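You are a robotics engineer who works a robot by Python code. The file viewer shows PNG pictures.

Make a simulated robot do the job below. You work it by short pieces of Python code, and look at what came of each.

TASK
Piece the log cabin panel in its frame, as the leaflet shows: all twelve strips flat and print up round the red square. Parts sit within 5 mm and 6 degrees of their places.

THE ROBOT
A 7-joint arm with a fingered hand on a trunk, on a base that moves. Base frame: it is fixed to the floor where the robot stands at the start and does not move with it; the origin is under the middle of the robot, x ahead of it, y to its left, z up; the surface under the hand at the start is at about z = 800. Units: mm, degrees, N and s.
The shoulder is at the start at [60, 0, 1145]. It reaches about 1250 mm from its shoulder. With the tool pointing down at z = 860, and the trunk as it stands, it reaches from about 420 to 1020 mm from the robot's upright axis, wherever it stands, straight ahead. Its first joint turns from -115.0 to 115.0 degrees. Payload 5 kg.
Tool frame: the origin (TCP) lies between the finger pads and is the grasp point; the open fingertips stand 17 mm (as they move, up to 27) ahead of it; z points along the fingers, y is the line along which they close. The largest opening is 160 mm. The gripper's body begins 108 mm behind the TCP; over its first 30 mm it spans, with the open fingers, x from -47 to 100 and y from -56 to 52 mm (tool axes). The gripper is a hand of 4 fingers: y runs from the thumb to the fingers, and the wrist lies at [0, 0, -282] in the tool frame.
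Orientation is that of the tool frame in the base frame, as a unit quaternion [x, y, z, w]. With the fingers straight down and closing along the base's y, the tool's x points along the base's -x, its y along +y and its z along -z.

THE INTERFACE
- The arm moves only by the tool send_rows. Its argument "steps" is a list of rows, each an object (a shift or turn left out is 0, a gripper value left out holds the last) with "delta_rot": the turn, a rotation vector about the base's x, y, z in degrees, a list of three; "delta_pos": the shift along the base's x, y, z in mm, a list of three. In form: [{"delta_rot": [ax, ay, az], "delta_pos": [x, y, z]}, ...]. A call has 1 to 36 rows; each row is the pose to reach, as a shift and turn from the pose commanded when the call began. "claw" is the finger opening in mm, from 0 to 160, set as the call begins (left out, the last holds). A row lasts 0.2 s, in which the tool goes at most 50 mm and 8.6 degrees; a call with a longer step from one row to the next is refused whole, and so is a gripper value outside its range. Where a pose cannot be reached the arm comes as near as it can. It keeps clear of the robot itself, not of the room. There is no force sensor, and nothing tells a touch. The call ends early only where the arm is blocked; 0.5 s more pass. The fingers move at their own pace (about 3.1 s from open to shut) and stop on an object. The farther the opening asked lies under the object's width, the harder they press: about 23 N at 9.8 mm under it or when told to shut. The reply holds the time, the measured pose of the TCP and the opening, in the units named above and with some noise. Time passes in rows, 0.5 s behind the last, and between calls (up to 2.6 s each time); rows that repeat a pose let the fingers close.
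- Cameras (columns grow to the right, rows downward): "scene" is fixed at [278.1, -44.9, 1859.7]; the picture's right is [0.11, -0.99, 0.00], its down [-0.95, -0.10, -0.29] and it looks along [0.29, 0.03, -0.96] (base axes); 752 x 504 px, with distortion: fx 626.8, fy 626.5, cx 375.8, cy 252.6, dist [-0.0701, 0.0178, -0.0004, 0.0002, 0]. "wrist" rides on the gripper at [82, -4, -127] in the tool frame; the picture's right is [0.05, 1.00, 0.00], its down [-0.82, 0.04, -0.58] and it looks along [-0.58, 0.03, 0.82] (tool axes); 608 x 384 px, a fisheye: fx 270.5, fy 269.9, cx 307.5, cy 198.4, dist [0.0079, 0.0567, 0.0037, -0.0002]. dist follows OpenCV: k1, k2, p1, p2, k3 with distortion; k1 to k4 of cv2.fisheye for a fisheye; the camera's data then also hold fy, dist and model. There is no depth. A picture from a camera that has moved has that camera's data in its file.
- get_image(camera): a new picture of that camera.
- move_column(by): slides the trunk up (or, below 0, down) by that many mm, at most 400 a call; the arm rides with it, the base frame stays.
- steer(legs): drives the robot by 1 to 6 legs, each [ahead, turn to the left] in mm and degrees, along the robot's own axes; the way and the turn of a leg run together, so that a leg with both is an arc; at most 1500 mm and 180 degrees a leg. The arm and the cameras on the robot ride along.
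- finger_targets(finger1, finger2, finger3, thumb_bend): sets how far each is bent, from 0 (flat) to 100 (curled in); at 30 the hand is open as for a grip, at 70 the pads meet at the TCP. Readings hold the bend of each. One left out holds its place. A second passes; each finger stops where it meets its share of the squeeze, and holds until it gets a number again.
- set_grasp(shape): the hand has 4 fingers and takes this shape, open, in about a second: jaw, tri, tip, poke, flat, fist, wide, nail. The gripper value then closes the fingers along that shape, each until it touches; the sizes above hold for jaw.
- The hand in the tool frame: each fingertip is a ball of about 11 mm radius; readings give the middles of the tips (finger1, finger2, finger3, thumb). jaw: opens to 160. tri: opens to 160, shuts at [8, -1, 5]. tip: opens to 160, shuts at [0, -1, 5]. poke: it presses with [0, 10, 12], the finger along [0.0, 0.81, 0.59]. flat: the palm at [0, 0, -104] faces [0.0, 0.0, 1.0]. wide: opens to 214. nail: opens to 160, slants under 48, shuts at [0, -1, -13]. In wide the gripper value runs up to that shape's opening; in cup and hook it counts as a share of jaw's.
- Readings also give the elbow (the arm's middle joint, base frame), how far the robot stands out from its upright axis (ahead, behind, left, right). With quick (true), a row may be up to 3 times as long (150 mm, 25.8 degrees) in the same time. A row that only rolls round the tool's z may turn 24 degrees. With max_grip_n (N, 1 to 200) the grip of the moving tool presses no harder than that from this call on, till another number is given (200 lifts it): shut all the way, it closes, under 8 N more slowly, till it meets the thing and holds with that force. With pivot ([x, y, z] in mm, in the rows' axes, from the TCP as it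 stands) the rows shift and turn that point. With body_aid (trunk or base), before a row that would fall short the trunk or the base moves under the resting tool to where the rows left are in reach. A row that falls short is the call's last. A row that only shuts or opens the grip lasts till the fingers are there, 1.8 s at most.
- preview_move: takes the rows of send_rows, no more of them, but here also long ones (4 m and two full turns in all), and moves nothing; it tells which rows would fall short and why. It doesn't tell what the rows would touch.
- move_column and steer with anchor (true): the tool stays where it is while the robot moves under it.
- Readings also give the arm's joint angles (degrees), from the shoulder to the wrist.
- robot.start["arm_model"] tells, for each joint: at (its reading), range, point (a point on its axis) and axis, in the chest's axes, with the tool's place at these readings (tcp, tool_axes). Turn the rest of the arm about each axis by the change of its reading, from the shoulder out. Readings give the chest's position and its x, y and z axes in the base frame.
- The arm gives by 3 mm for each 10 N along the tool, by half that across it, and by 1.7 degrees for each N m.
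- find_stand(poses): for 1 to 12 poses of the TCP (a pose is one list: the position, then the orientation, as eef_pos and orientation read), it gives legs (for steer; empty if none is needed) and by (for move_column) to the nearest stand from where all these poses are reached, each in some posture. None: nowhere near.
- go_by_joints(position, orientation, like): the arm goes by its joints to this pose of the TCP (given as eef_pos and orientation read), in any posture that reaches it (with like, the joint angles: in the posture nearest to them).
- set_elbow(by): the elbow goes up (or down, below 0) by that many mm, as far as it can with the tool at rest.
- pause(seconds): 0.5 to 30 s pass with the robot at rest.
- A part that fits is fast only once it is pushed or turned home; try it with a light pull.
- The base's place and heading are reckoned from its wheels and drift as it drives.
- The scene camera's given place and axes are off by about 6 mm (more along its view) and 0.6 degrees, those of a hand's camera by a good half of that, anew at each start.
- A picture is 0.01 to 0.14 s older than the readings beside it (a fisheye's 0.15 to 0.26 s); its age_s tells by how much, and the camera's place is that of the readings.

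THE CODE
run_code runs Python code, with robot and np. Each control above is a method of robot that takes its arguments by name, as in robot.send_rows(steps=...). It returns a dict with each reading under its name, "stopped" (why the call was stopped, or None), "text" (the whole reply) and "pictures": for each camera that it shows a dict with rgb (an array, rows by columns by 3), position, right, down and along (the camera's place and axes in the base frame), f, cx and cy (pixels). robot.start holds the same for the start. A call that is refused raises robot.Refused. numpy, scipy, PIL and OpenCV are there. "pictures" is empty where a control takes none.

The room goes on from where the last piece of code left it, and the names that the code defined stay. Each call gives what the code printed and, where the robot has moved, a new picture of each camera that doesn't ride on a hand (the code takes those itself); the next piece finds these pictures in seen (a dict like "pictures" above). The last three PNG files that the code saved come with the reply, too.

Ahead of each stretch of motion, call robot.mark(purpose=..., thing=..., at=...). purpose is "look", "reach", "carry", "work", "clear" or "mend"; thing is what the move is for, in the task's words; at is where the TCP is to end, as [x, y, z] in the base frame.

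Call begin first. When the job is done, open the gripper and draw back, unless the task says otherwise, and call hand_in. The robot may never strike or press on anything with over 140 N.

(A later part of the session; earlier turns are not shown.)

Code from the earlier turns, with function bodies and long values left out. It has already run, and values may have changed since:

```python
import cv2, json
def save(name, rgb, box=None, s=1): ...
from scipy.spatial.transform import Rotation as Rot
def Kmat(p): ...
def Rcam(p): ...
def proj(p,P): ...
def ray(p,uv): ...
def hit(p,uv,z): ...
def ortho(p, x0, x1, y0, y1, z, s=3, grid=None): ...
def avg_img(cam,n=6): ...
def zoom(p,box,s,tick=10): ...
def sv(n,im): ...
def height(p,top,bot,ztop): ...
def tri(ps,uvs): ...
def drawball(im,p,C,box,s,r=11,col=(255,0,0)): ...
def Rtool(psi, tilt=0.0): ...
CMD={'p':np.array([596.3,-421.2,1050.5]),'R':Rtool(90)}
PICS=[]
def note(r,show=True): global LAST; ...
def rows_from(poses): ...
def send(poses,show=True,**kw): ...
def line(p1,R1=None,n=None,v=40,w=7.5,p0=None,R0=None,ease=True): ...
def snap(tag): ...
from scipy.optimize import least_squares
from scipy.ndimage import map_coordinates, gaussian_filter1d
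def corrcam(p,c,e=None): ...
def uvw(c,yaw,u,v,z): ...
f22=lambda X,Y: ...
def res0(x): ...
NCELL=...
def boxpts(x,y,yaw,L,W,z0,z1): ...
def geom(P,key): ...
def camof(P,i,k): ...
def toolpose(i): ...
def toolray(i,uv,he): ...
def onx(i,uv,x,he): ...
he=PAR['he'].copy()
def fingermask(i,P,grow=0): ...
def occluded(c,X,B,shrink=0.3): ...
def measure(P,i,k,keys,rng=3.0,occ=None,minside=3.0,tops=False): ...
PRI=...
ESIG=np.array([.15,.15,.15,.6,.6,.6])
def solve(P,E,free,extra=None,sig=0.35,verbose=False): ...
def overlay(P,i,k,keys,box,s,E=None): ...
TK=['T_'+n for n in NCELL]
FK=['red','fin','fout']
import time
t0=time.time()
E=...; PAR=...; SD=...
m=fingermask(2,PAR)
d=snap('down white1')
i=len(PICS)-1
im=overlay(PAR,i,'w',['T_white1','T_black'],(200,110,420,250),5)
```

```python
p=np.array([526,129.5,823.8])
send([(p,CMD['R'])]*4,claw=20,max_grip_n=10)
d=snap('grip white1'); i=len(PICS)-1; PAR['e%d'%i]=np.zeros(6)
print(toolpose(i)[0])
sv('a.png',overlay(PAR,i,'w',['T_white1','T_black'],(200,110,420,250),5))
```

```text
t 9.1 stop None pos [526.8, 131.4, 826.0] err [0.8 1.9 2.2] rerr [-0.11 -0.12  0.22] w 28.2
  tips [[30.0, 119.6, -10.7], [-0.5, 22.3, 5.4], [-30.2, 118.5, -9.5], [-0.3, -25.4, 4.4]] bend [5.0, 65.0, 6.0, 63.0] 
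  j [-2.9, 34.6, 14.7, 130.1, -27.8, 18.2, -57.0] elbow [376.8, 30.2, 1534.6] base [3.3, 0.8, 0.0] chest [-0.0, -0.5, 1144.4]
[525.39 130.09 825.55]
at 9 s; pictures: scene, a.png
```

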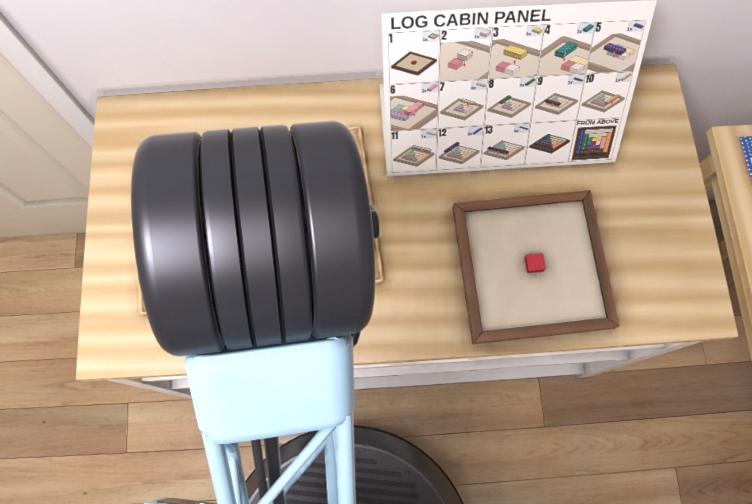

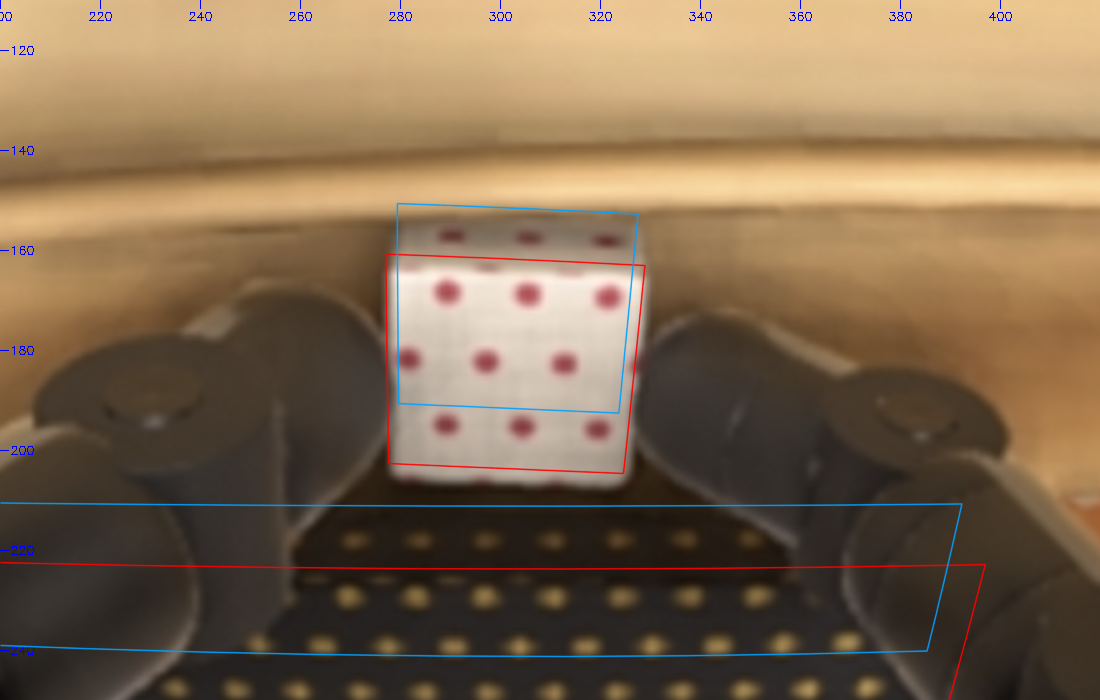

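```python
def arc(p1,psi1,tilt1=0.,psi0=None,tilt0=None,up0=22,up1=0,h=25,v=42,w=7.8,first=(5,12)):
    # straight lift by up0, a rounded flight, straight descent by up1; heading runs psi0->psi1 as numbers
    psi0=CMD.get('psi') if psi0 is None else psi0; tilt0=CMD.get('tilt',0.) if tilt0 is None else tilt0
    S=CMD['p'].copy(); E_=np.array(p1,float); Z=np.array([0,0,1.]); poses=[]
    A=S+up0*Z; D=E_+up1*Z; top=max(A[2],D[2])+h
    for f in first:
        if f<up0: poses.append((S+f*Z,CMD['R']))
    if up0>0: poses.append((A,CMD['R']))
    B=A+(D-A)*0.08; B[2]=top+h/3; C=D+(A-D)*0.08; C[2]=top+h/3
    t=np.linspace(0,1,400)[:,None]; Q=(1-t)**3*A+3*t*(1-t)**2*B+3*t*t*(1-t)*C+t**3*D
    s=np.r_[0,np.cumsum(np.linalg.norm(np.diff(Q,axis=0),axis=1))]
    ang=np.hypot(psi1-psi0,tilt1-tilt0)
    n=int(np.ceil(max(s[-1]/v,ang/w)+1.3)); n=max(n,3)
    wt=np.ones(n); wt[0]=0.55; wt[-1]=0.35; wt[-2]=0.8; k=np.cumsum(wt)/wt.sum()
    for q in k:
        P_=np.array([np.interp(q*s[-1],s,Q[:,j]) for j in range(3)])
        poses.append((P_,Rtool(psi0+(psi1-psi0)*q,tilt0+(tilt1-tilt0)*q)))
    if up1>0: poses+= [(D-up1*0.6*Z,poses[-1][1]),(E_,poses[-1][1])]
    return poses
def go(poses,psi,tilt=0.,**kw):
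    r=send(poses,**kw); CMD['psi']=psi; CMD['tilt']=tilt; return r
def preview(poses):
    r=robot.preview_move(steps=rows_from(poses)); print(len(poses),r['text'])
CMD['psi']=98.5; CMD['tilt']=0.
tgt=uvw(PAR['fr'][:2],PAR['fr'][2],34,0,862); print(tgt)
ps=arc(tgt,11.85); preview(ps)
robot.mark(purpose='carry',thing='white square strip',at=[float(tgt[0]),float(tgt[1]),837])
go(ps,11.85)
d=snap('hover place white1'); i=len(PICS)-1; PAR['e%d'%i]=np.zeros(6)
print(toolpose(i)[0])
sv('a.png',overlay(PAR,i,'w',FK,(0,0,608,384),2.3))
```

```text
[ 607.48 -316.08  862.  ]
16 every row is in reach
fingertips at the last pose, as now bent (base frame): [[719.0, -262.0, 873.0], [629.0, -311.0, 858.0], [729.0, -321.0, 871.0], [582.0, -321.0, 859.0]]
t 12.9 stop None pos [606.9, -316.8, 863.8] err [-0.6 -0.7  1.8] rerr [-0.06 -0.25 -0.08] w 28.0
  tips [[29.4, 93.6, 4.4], [-0.5, 22.3, 5.4], [-30.2, 95.1, 5.1], [0.0, -26.0, 2.4]] bend [27.0, 65.0, 27.0, 63.0] 
  j [31.2, 38.5, 1.3, 108.6, -1.4, 32.7, -40.7] elbow [355.5, -173.9, 1509.2] base [3.3, 0.8, 0.0] chest [-0.1, -0.6, 1144.4]
[ 605.96 -318.    864.23]
at 13 s; pictures: scene, a.png
```

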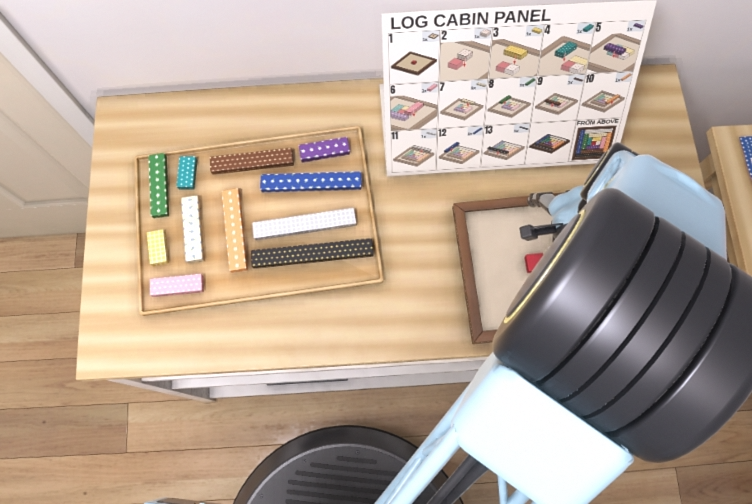

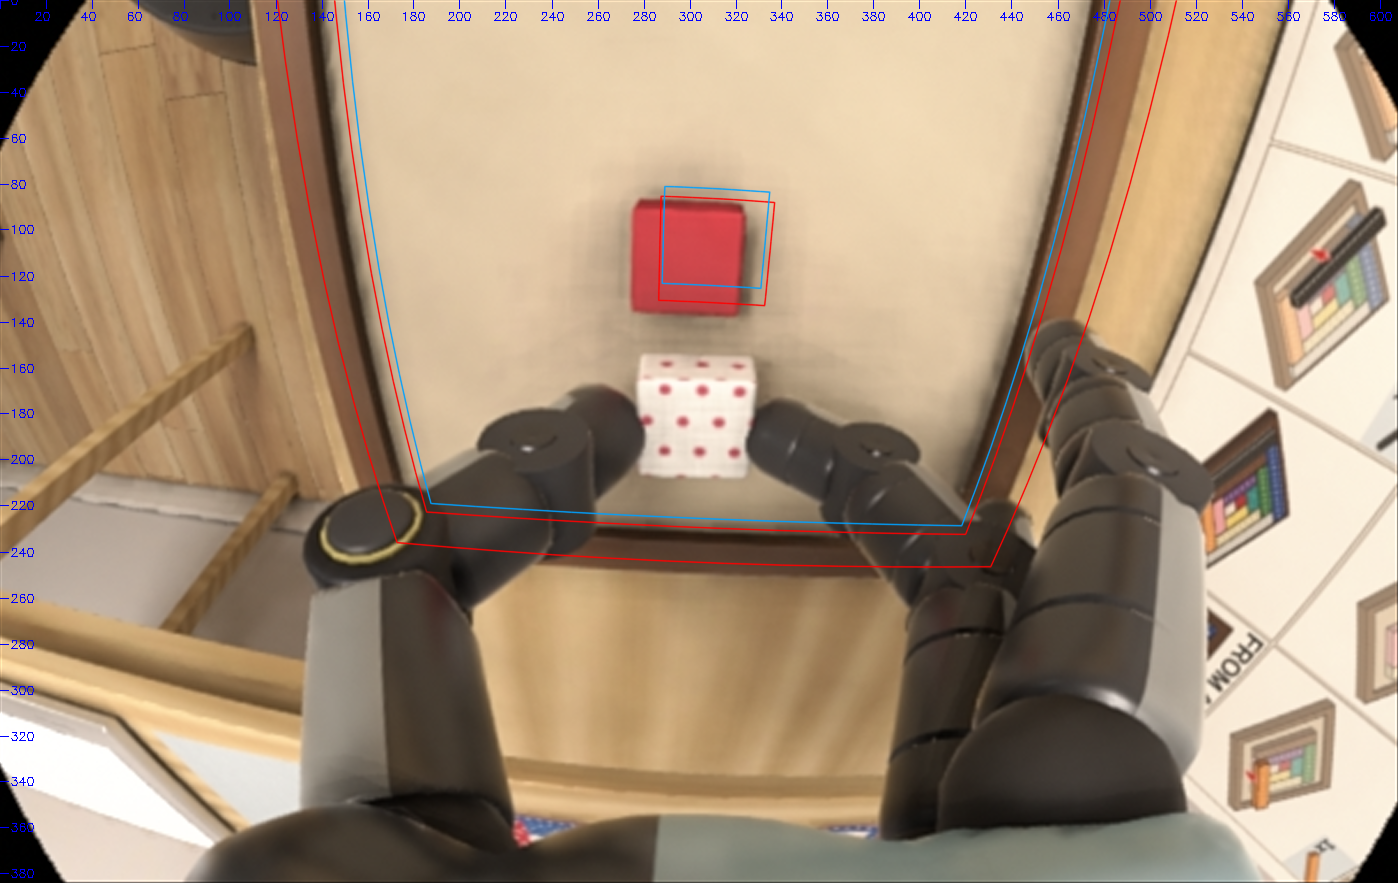

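```python
def init_e(P,i,key,uvs,idx=None):
    B=geom(P,key)[:4]; uvs=np.array(uvs,float)
    c=camof(P,i,'w'); pr=proj(c,B); sh=uvs.mean(0)-pr.mean(0)
    order=[int(np.argmin(np.linalg.norm(pr+sh-u,axis=1))) for u in uvs]
    def f(t):
        Q=dict(P); Q['e%d'%i]=np.r_[0,0,0,t,0]; return (proj(camof(Q,i,'w'),B[order])-uvs).ravel()
    s=least_squares(f,np.zeros(2)); P['e%d'%i]=np.r_[0,0,0,s.x,0]; print('init',s.x)
init_e(PAR,6,'red',[(275.5,91.5),(324,93),(321.5,137),(275,135.5)])
EST={}
TK1=[k for k in TK if k!='T_white1']
def keys_of(i): return TK+FK if i<5 else TK1+FK
t0=time.time()
for it,rng in enumerate((4,2.5,2)):
    E=measure(PAR,0,'s',TK+FK,2)
    for i in range(7): E+=measure(PAR,i,'w',keys_of(i),rng if i>2 else 2)
    PAR,SD=solve(PAR,E,['he','sc','fr','frd','dim','ztray','redh','red']+['e%d'%i for i in range(7)]+TK,verbose=True)
print(time.time()-t0)
for k in SD: print(k,PAR[k],SD[k])
sv('a.png',overlay(PAR,6,'w',FK,(100,0,520,270),3.4,E))
```

```text
init [6.08 5.18]
[((0, 's'), 222, 0.18), ((0, 'w'), 179, 0.27), ((1, 'w'), 164, 0.23), ((2, 'w'), 210, 0.23), ((3, 'w'), 144, 0.36), ((4, 'w'), 107, 0.31), ((5, 'w'), 85, 0.51), ((6, 'w'), 59, 0.73)]
[((0, 's'), 249, 0.17), ((0, 'w'), 202, 0.29), ((1, 'w'), 187, 0.28), ((2, 'w'), 216, 0.22), ((3, 'w'), 141, 0.35), ((4, 'w'), 102, 0.23), ((5, 'w'), 75, 0.46), ((6, 'w'), 64, 0.12)]
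[((0, 's'), 222, 0.16), ((0, 'w'), 201, 0.25), ((1, 'w'), 183, 0.27), ((2, 'w'), 215, 0.21), ((3, 'w'), 141, 0.32), ((4, 'w'), 100, 0.23), ((5, 'w'), 80, 0.43), ((6, 'w'), 71, 0.19)]
48.49013948440552
he [-0.32  0.09  0.17  3.9  -2.32 -5.94] [0.07 0.08 0.09 0.64 2.13 3.  ]
sc [ 0.4   0.15 -0.31  1.98  3.15  9.48] [0.14 0.12 0.08 2.37 2.82 3.6 ]
fr [ 594.46 -281.26   11.83] [0.67 0.66 0.09]
frd [824.77 105.73 123.2  819.52] [3.66 0.16 0.18 3.66]
dim [30.07 29.27 13.88] [0.06 0.09 0.12]
ztray [806.35] [3.68]
redh [14.27] [0.34]
red [ 0.11 -0.1  -0.03] [0.17 0.14 0.28]
e0 [-0.08  0.02 -0.02  0.02  0.04  0.13] [0.07 0.09 0.07 0.54 0.51 0.45]
e1 [ 0.08  0.2   0.03 -0.17 -0.09 -0.27] [0.07 0.09 0.06 0.46 0.39 0.33]
e2 [ 0.15  0.05 -0.   -0.03  0.3   0.94] [0.07 0.07 0.06 0.34 0.36 0.31]
e3 [-0.02 -0.18  0.09  0.49 -0.37  0.01] [0.07 0.08 0.07 0.35 0.38 0.39]
e4 [-0.05  0.09 -0.02 -0.23 -0.06  1.04] [0.07 0.08 0.08 0.36 0.38 0.38]
e5 [-0.14 -0.04 -0.06 -0.19  0.17 -0.93] [0.07 0.09 0.08 0.38 0.46 0.42]
e6 [-0.18 -0.14 -0.03  0.12  0.04 -0.87] [0.1  0.11 0.1  0.59 0.59 0.31]
T_white1 [522.8  130.27   8.93] [0.76 0.76 0.61]
T_yellow [558.05 370.99  17.86] [1.13 1.16 1.15]
T_teal [703.81 346.33   5.33] [1.21 1.23 1.25]
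T_purple [773.55 104.75 106.49] [0.96 0.97 0.42]
T_pink [494.63 323.92 102.06] [0.95 1.06 0.32]
T_cream [598.41 315.97  15.17] [1.05 1.07 0.4 ]
T_green [675.16 392.58  13.75] [1.23 1.27 0.43]
T_brown [736.87 232.92 102.69] [1.   1.08 0.27]
T_orange [603.68 243.53  14.13] [0.94 0.95 0.21]
T_white6 [627.46 120.85 104.71] [0.82 0.84 0.13]
T_blue [707.53 120.14  97.69] [0.89 0.92 0.16]
T_black [575.87  99.82 102.01] [0.77 0.81 0.11]
at 13 s; pictures: a.png
```

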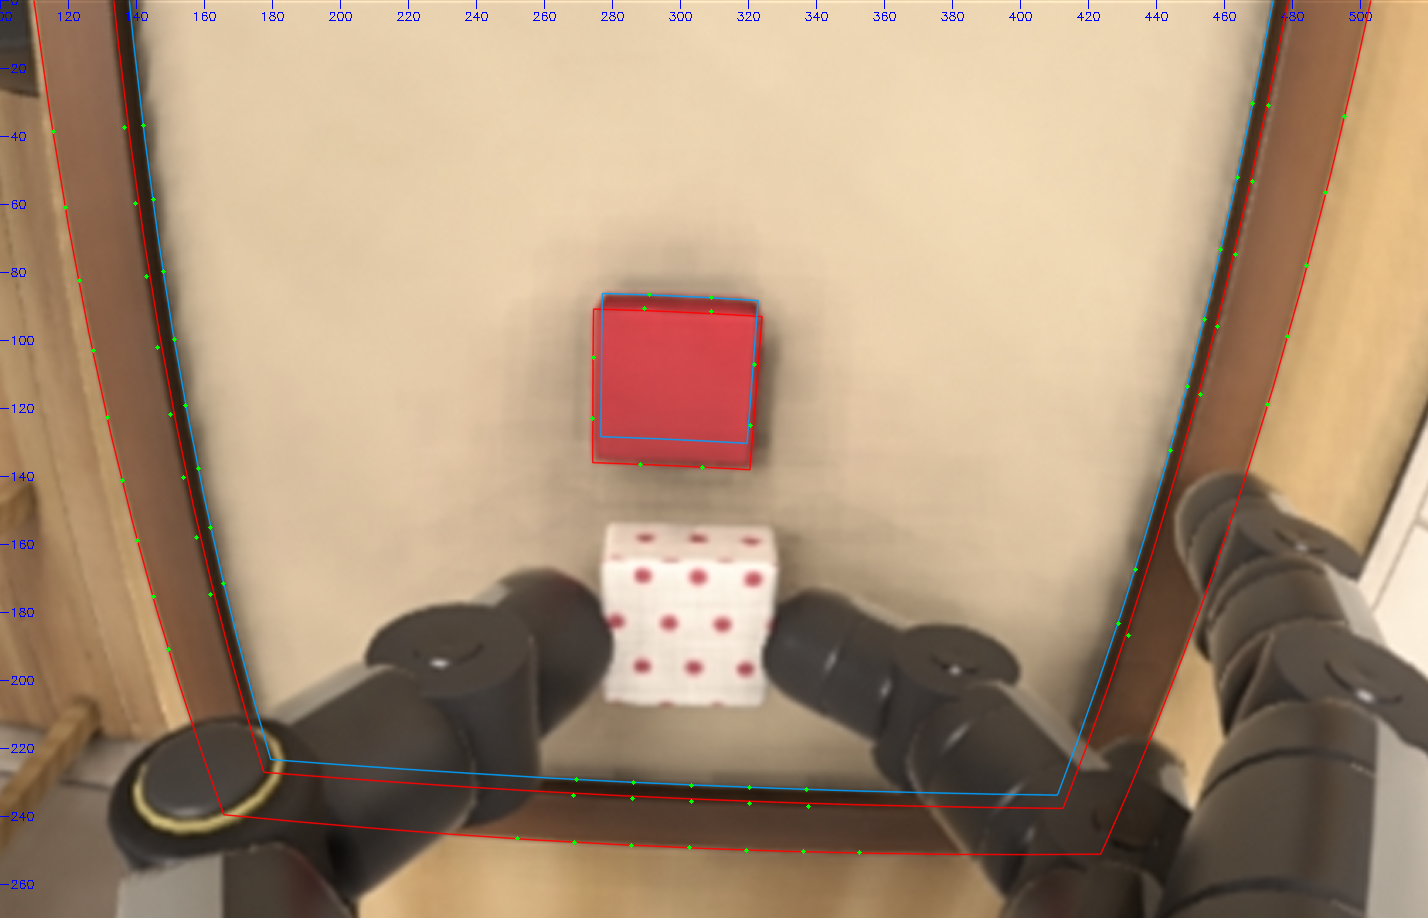

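```python
w=robot.get_image(camera='wrist'); print(w['taken'],w['text']); print(w['pictures']['wrist']['position'],PICS[6]['w']['position'],PICS[6]['w']['sd'],w['pictures']['wrist']['age_s'])
a=cv2.cvtColor(PICS[6]['w']['rgb'],cv2.COLOR_RGB2GRAY).astype(np.float32); b=cv2.cvtColor(w['pictures']['wrist']['rgb'],cv2.COLOR_RGB2GRAY).astype(np.float32)
def shift(a,b,box):
    x0,y0,x1,y1=box; M=np.eye(2,3,dtype=np.float32)
    cc,M=cv2.findTransformECC(a[y0:y1,x0:x1],b[y0:y1,x0:x1],M,cv2.MOTION_TRANSLATION); return M[:,2]
print(shift(a,b,(260,75,340,145)),shift(a,b,(265,148,340,215)))
for k in range(3):
    w=robot.get_image(camera='wrist'); print(w['taken'],w['pictures']['wrist']['position'])
print(seen.keys())
```

```text
taken
[ 585.3 -238.5  991.2] [ 585.3 -238.5  991.2] [0. 0. 0.] 0.188
[ 0. -0.] [-0.  0.]
 [ 585.3 -238.5  991.2]
 [ 585.3 -238.5  991.2]
 [ 585.3 -238.5  991.2]
dict_keys(['scene'])
at 13 s; pictures: none, as the robot has not moved
```

```python
def truetool(P,i):
    t,Rt=toolpose(i); e=P['e%d'%i]; c=PICS[i]['w']['position']; Re=Rot.from_rotvec(np.radians(e[:3])).as_matrix().T
    return c+e[3:6]+Re@(t-c), Re@Rt
def toF(P,X):
    a=np.radians(P['fr'][2]); V=np.array([np.cos(a),np.sin(a)]); U=np.array([np.sin(a),-np.cos(a)]); X=np.atleast_2d(X)
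    d=X[:,:2]-P['fr'][:2]; return np.c_[d@U,d@V,X[:,2]-P['frd'][3]]
def held_init(P,n,ig,i):
    tg,Rg=truetool(P,ig); t,R=truetool(P,i); v=P['T_'+n]
    c=np.array([v[0],v[1],P['ztray'][0]+P['dim'][2]/2]); Rp=Rot.from_euler('Z',v[2],degrees=True).as_matrix()
    loc=Rg.T@(c-tg); Rl=Rg.T@Rp
    return np.r_[t+R@loc,Rot.from_matrix(R@Rl).as_euler('ZYX',degrees=True)],loc
def fit_held(P,n,i,h0,sig=(3,3,1.0,4,4,4),rngs=(4,2.5,2)):
    key='H_'+n; P[key]=h0.copy(); PRI[key]=(h0.copy(),np.array(sig,float))
    for rng in rngs:
        E=measure(P,i,'w',[key],rng); Q,SD=solve(P,E,[key]); P[key]=Q[key]
    t,R=truetool(P,i)
    print('held',n,'frame uvz',toF(P,P[key][:3])[0],'yaw rel',round((P[key][3]-P['fr'][2]+45)%90-45,2),'pitch/roll',P[key][4:],'sd',SD[key],'in tool',R.T@(P[key][:3]-t),len(E))
    return E
h0,loc=held_init(PAR,'white1',5,6); print(h0,loc)
E=fit_held(PAR,'white1',6,h0)
print(truetool(PAR,6)[0],CMD['p'],truetool(PAR,5)[0],truetool(PAR,4)[0])
c=camof(PAR,6,'w'); box=np.array((220,70,400,230)); im=overlay(PAR,6,'w',['red','H_white1'],box,6,E); t,Rt=truetool(PAR,6)
for C in np.array(PICS[6]['r']['fingertips'])@Rt.T+t: drawball(im,c,C,box,6)
sv('a.png',im)
```

```text
[ 605.29 -315.27  851.75  -77.96    0.14   -0.03] [ 2.31 -0.02 11.32]
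held white1 frame uvz [36.18  3.65 32.69] yaw rel 1.26 pitch/roll [-0.78 -0.2 ] sd [2.93 0.88 0.85 2.29 1.15 3.32] in tool [ 1.64  0.   10.85] 6
[ 605.81 -317.56  863.06] [ 607.48 -316.08  862.  ] [525.09 130.65 824.6 ] [525.89 130.78 825.84]
at 13 s; pictures: a.png
```

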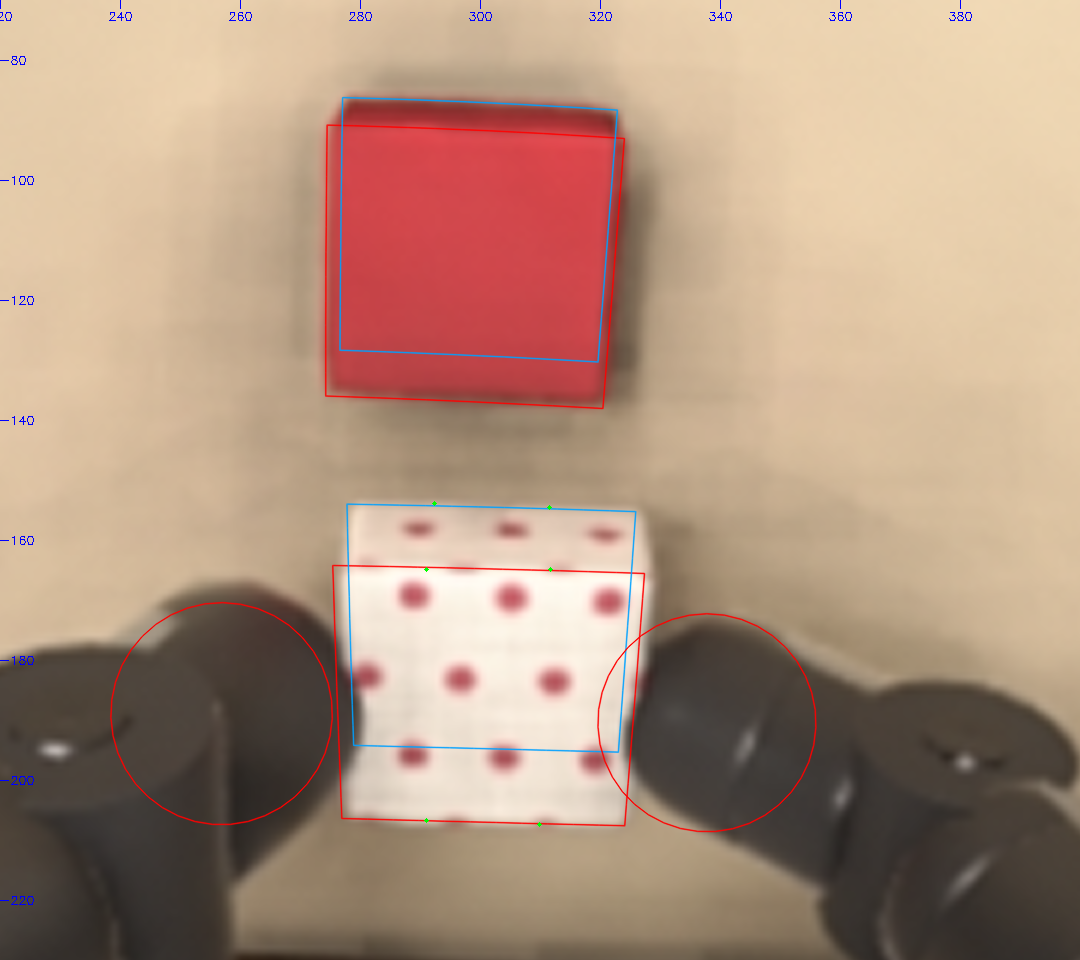

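```python
def dF(du,dv,dz=0.):
    return uvw([0,0],PAR['fr'][2],du,dv,dz)
psi=CMD['psi']-1.0
p1=CMD['p']+dF(31.0-36.2,0-4.35,-24.2)
mid=CMD['p']+dF(-4,-4,-12)
go([(CMD['p']+dF(-1.6,-1.6,-5),Rtool(psi+.5)),(mid,Rtool(psi)),((mid+2*p1)/3,Rtool(psi)),(p1,Rtool(psi))],psi)
def newpic(tag):
    d=snap(tag); i=len(PICS)-1; PAR['e%d'%i]=np.zeros(6); return i
def fit_cam(P,i,keys,rngs=(5,3,2),occ=None,free=()):
    for rng in rngs:
        E=measure(P,i,'w',keys,rng,occ=occ); Q,SD=solve(P,E,['e%d'%i]+list(free)); P.update(Q)
    print('pic',i,'e',P['e%d'%i],'n',len(E),'tool-cmd',truetool(P,i)[0]-PICS[i]['cmd'][0])
    return E
i=newpic('low white1')
def carry_pose(P,n,i0,i):
    t0,R0=truetool(P,i0); t,R=truetool(P,i); v=P['H_'+n]
    return np.r_[t+R@R0.T@(v[:3]-t0),Rot.from_matrix(R@R0.T@Rot.from_euler('ZYX',v[3:],degrees=True).as_matrix()).as_euler('ZYX',degrees=True)]
E=fit_cam(PAR,i,FK)
E+=fit_held(PAR,'white1',i,carry_pose(PAR,'white1',6,i))
sv('a.png',overlay(PAR,i,'w',['red','H_white1'],(220,70,400,230),6,E))
```

```text
t 14.0 stop None pos [602.3, -312.2, 837.9] err [ 0.1 -0.3  0.1] rerr [ 0.03 -0.32  0.18] w 28.1
  tips [[29.4, 93.6, 4.4], [-0.5, 22.3, 5.4], [-30.2, 95.1, 5.1], [0.0, -26.0, 2.4]] bend [27.0, 65.0, 27.0, 63.0] 
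  j [30.7, 40.4, 1.0, 109.5, -1.3, 29.8, -39.8] elbow [367.6, -182.7, 1495.7] base [3.3, 0.8, 0.0] chest [0.1, -0.8, 1144.4]
pic 7 e [ 0.08 -0.07  0.04 -1.01  0.77 -0.33] n 72 tool-cmd [-0.91 -0.39  1.68]
held white1 frame uvz [30.58  0.33  9.11] yaw rel 0.85 pitch/roll [-0.3  -0.74] sd [2.93 0.96 0.96 2.41 1.15 3.3 ] in tool [ 1.2   0.02 10.85] 4
at 14 s; pictures: scene, a.png
```

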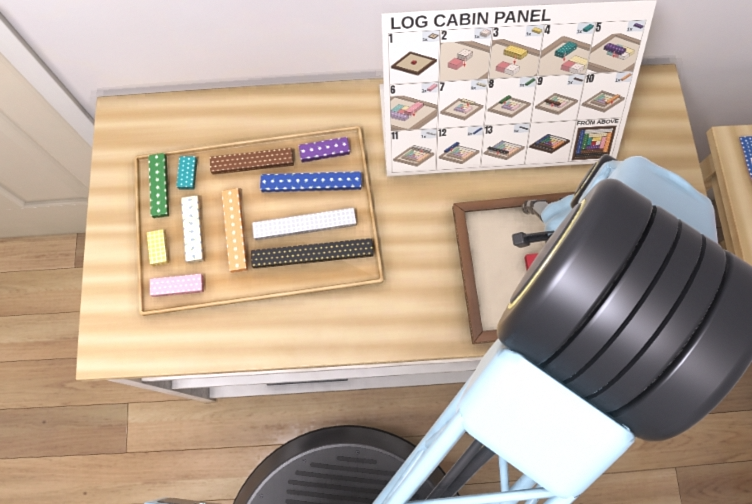

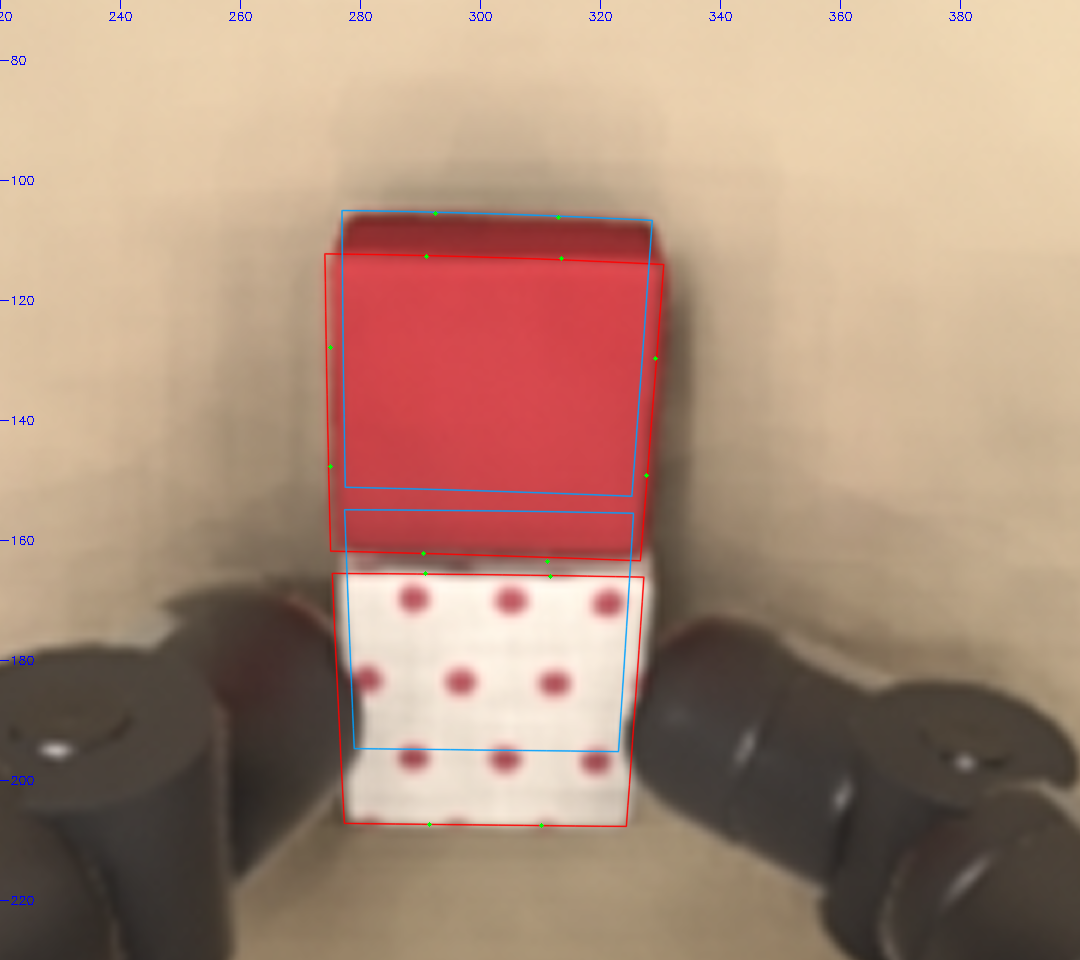

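```python
ims=[]
for i,k in((0,'s'),(1,'w'),(2,'w'),(3,'w'),(4,'w')):
    c=camof(PAR,i,k); 
    # profiles across the near rim, right rim, left rim, in the tray's axes
    ims.append(ortho(c,470,580,-50,110,PAR['ztray'][0]+4,2.8,20))
sv('a.png',np.vstack([np.hstack(ims[:3]),np.hstack(ims[3:]+[ims[0]*0])]))
im=ortho(camof(PAR,0,'s'),430,860,-50,450,PAR['ztray'][0]+4,2.6,50)
for k in TK:
    B=geom(PAR,k)[:4]; cv2.polylines(im,[np.round(np.c_[(450-B[:,1])*2.6,(860-B[:,0])*2.6]*8).astype(np.int32)],True,(255,0,0),1,cv2.LINE_AA,3)
sv('b.png',im)
sv('c.png',np.hstack([ortho(camof(PAR,i,k),430,640,280,450,PAR['ztray'][0]+4,2.8,20) for i,k in((0,'s'),(2,'w'),(3,'w'))]))
```

```text
at 14 s; pictures: a.png, b.png, c.png
```

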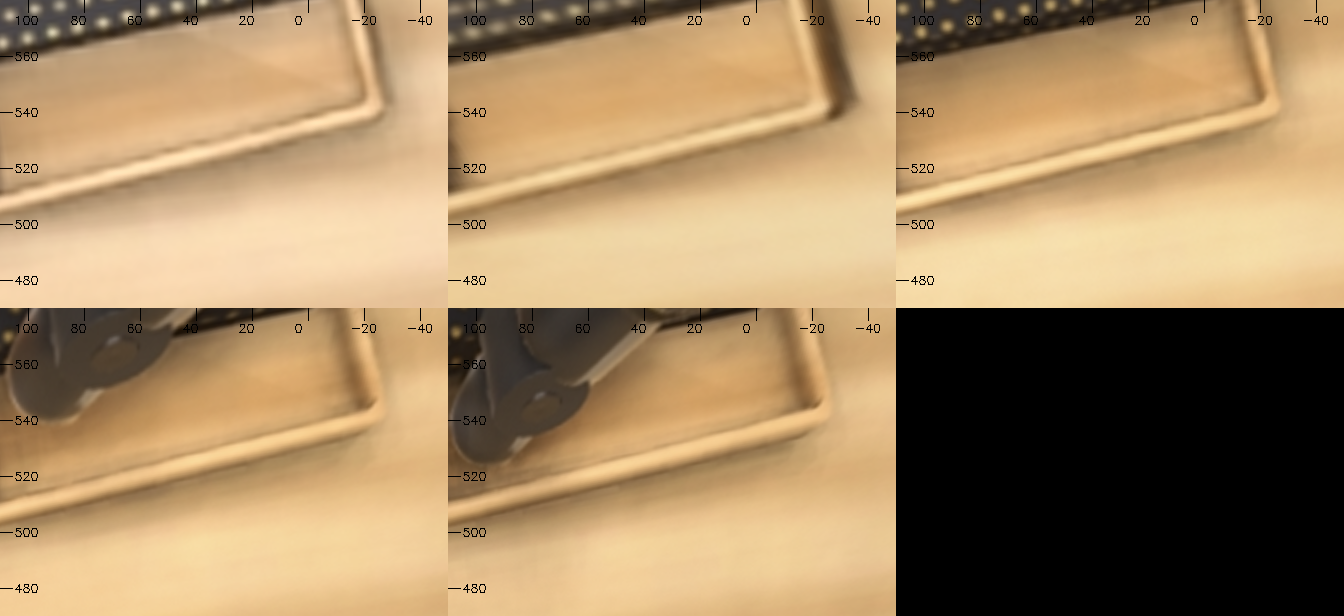

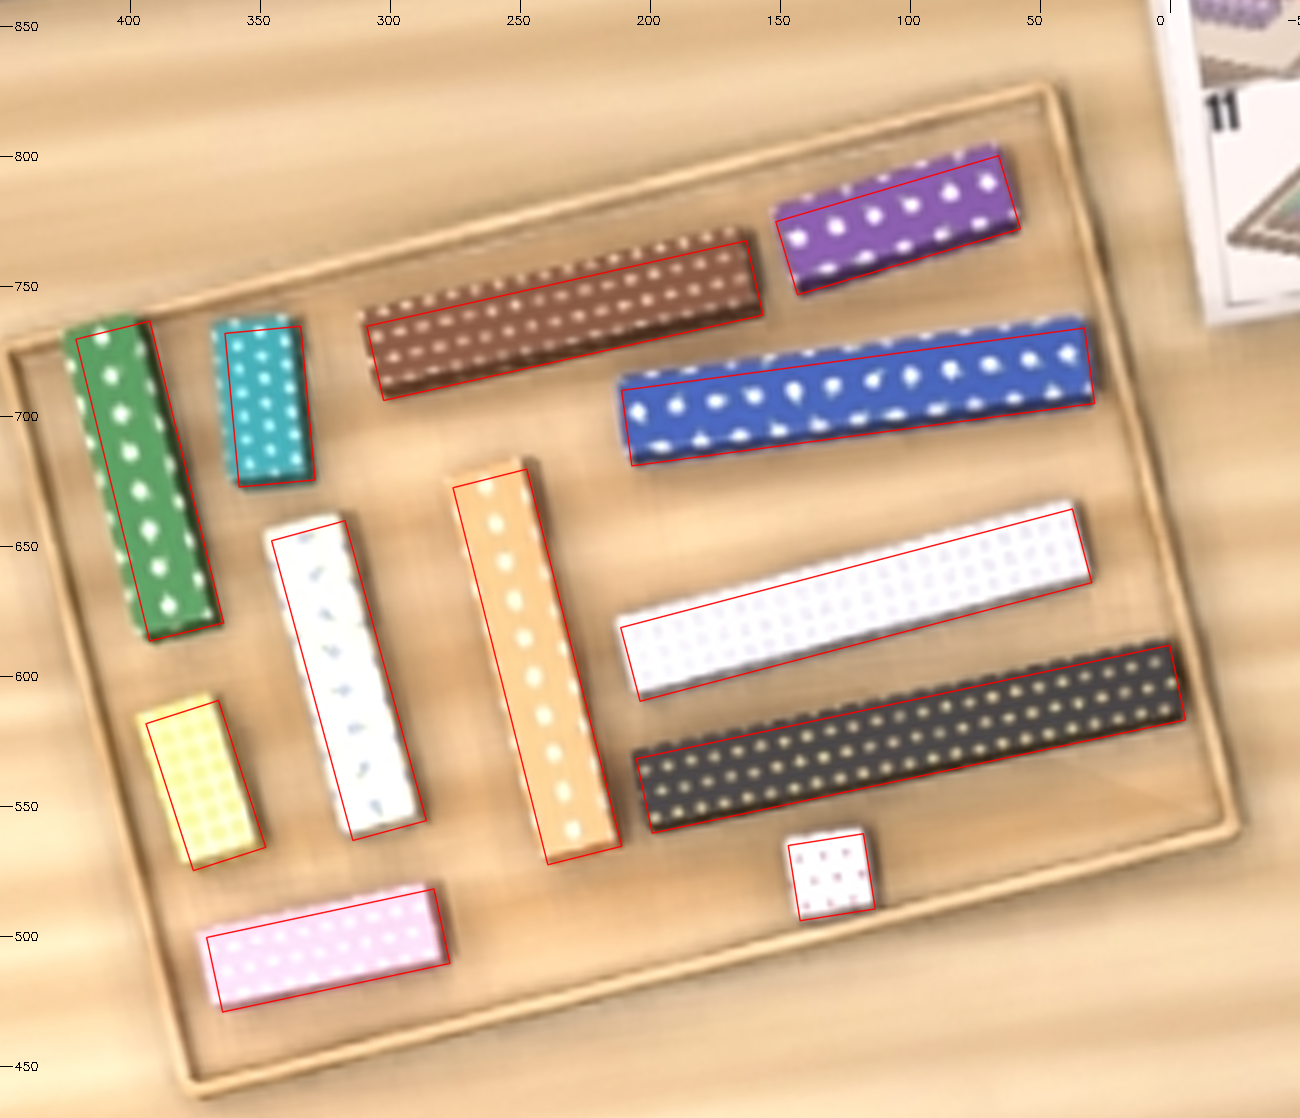

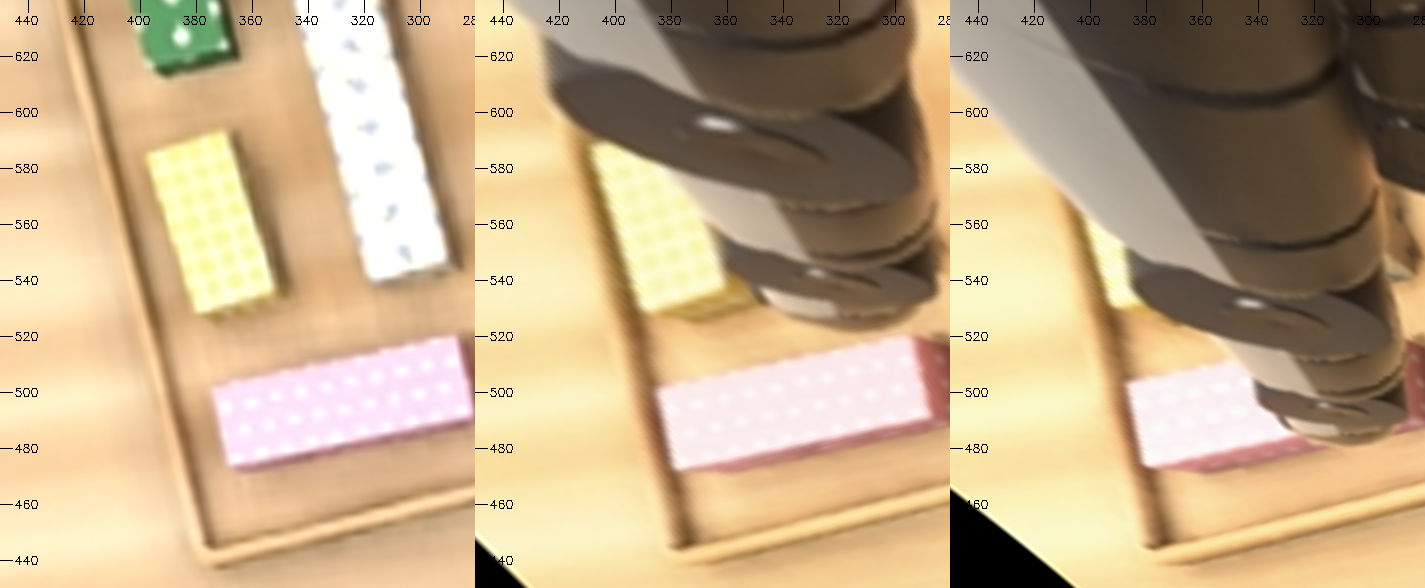

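```python
p1=CMD['p']+dF(-0.4,-0.9,-2.4)
go([(p1,Rtool(CMD['psi']-0.3))],CMD['psi']-0.3)
i=newpic('set white1'); E=fit_cam(PAR,i,FK); E+=fit_held(PAR,'white1',i,carry_pose(PAR,'white1',i-1,i))
sv('a.png',overlay(PAR,i,'w',['red','H_white1'],(220,70,400,230),5,E))
def ydir(psi): return np.array([np.cos(np.radians(psi)),np.sin(np.radians(psi)),0])
def xdir(psi): return ydir(psi+90)
v=PAR['T_yellow']; psi=v[2]; tgt=np.r_[v[:2],852]-0.7*ydir(psi)
robot.mark(purpose='clear',thing='white square strip',at=[float(x) for x in CMD['p']+[0,0,22]])
go([(CMD['p'],CMD['R'])]*2+[(CMD['p']+[0,0,8],CMD['R']),(CMD['p']+[0,0,24],CMD['R'])],CMD['psi'],claw=64)
i=newpic('left white1'); PAR['P_white1']=np.r_[uvw(PAR['fr'][:2],PAR['fr'][2],30,0,0)[:2],PAR['fr'][2]]
E=fit_cam(PAR,i,FK,occ=['P_white1']); E=fit_cam(PAR,i,FK+['P_white1'],rngs=(3,2),free=['P_white1'])
def report(P,n):
    v=P['P_'+n]; print(n,'uv',toF(P,np.r_[v[:2],0])[0][:2],'yaw',round((v[2]-P['fr'][2]+45)%90-45,2))
report(PAR,'white1')
sv('b.png',overlay(PAR,i,'w',['red','P_white1'],(200,60,420,230),5,E))
robot.mark(purpose='reach',thing='yellow strip',at=[float(tgt[0]),float(tgt[1]),825])
go(arc(tgt,psi,up0=0),psi)
i=newpic('hover yellow')
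sv('c.png',overlay(PAR,i,'w',TK1,(100,20,520,300),3.2))
```

```text
t 14.5 stop None pos [601.3, -312.1, 836.1] err [ 0.1 -0.4  0.7] rerr [-0.2  -0.43  0.  ] w 28.1
  tips [[29.9, 94.5, 4.5], [-0.5, 22.3, 5.4], [-30.2, 95.1, 5.1], [0.0, -26.0, 2.4]] bend [27.0, 64.0, 27.0, 63.0] 
  j [30.7, 40.5, 0.9, 109.7, -1.1, 29.6, -39.5] elbow [368.9, -180.1, 1497.7] base [3.3, 0.8, 0.0] chest [-0.0, -0.8, 1144.5]
pic 8 e [ 0.08 -0.09 -0.22  0.06 -0.03 -0.01] n 69 tool-cmd [-0.25 -0.45  2.33]
held white1 frame uvz [30.43  0.08  7.37] yaw rel 0.74 pitch/roll [-0.66 -0.92] sd [2.93 0.96 0.96 2.4  1.15 3.31] in tool [ 1.15  0.02 10.83] 4
t 17.4 stop None pos [601.4, -311.1, 859.8] err [0.2 0.6 0.4] rerr [-0.22 -0.26  0.  ] w 63.4
  tips [[30.2, 124.0, -14.0], [-0.1, 41.7, 6.1], [-30.5, 123.5, -15.1], [-0.5, -43.3, 4.7]] bend [1.0, 54.0, 2.0, 54.0] 
  j [30.7, 38.2, 1.0, 109.9, -1.1, 31.6, -39.5] elbow [352.8, -176.6, 1508.8] base [3.3, 0.8, 0.0] chest [0.3, -0.8, 1144.4]
pic 9 e [ 0.15  0.01  0.07 -0.9  -0.04 -0.39] n 87 tool-cmd [-1.95  0.17  0.47]
pic 9 e [ 0.15  0.01  0.07 -0.9  -0.04 -0.4 ] n 93 tool-cmd [-1.95  0.16  0.47]
white1 uv [29.95  0.64] yaw 0.52
t 21.4 stop None pos [558.9, 371.7, 853.2] err [1.5 0.9 1.2] rerr [0.   0.   0.12] w 63.4
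  tips [[30.0, 124.5, -15.7], [-0.1, 41.7, 6.1], [-30.5, 123.5, -15.1], [-0.5, -43.3, 4.7]] bend [1.0, 54.0, 2.0, 54.0] 
  j [-36.4, 38.9, 0.4, 109.9, -0.7, 31.3, 19.4] elbow [339.2, 207.2, 1508.3] base [3.3, 0.8, 0.0] chest [-0.1, -0.4, 1144.4]
at 21 s; pictures: scene, a.png, b.png, c.png
```

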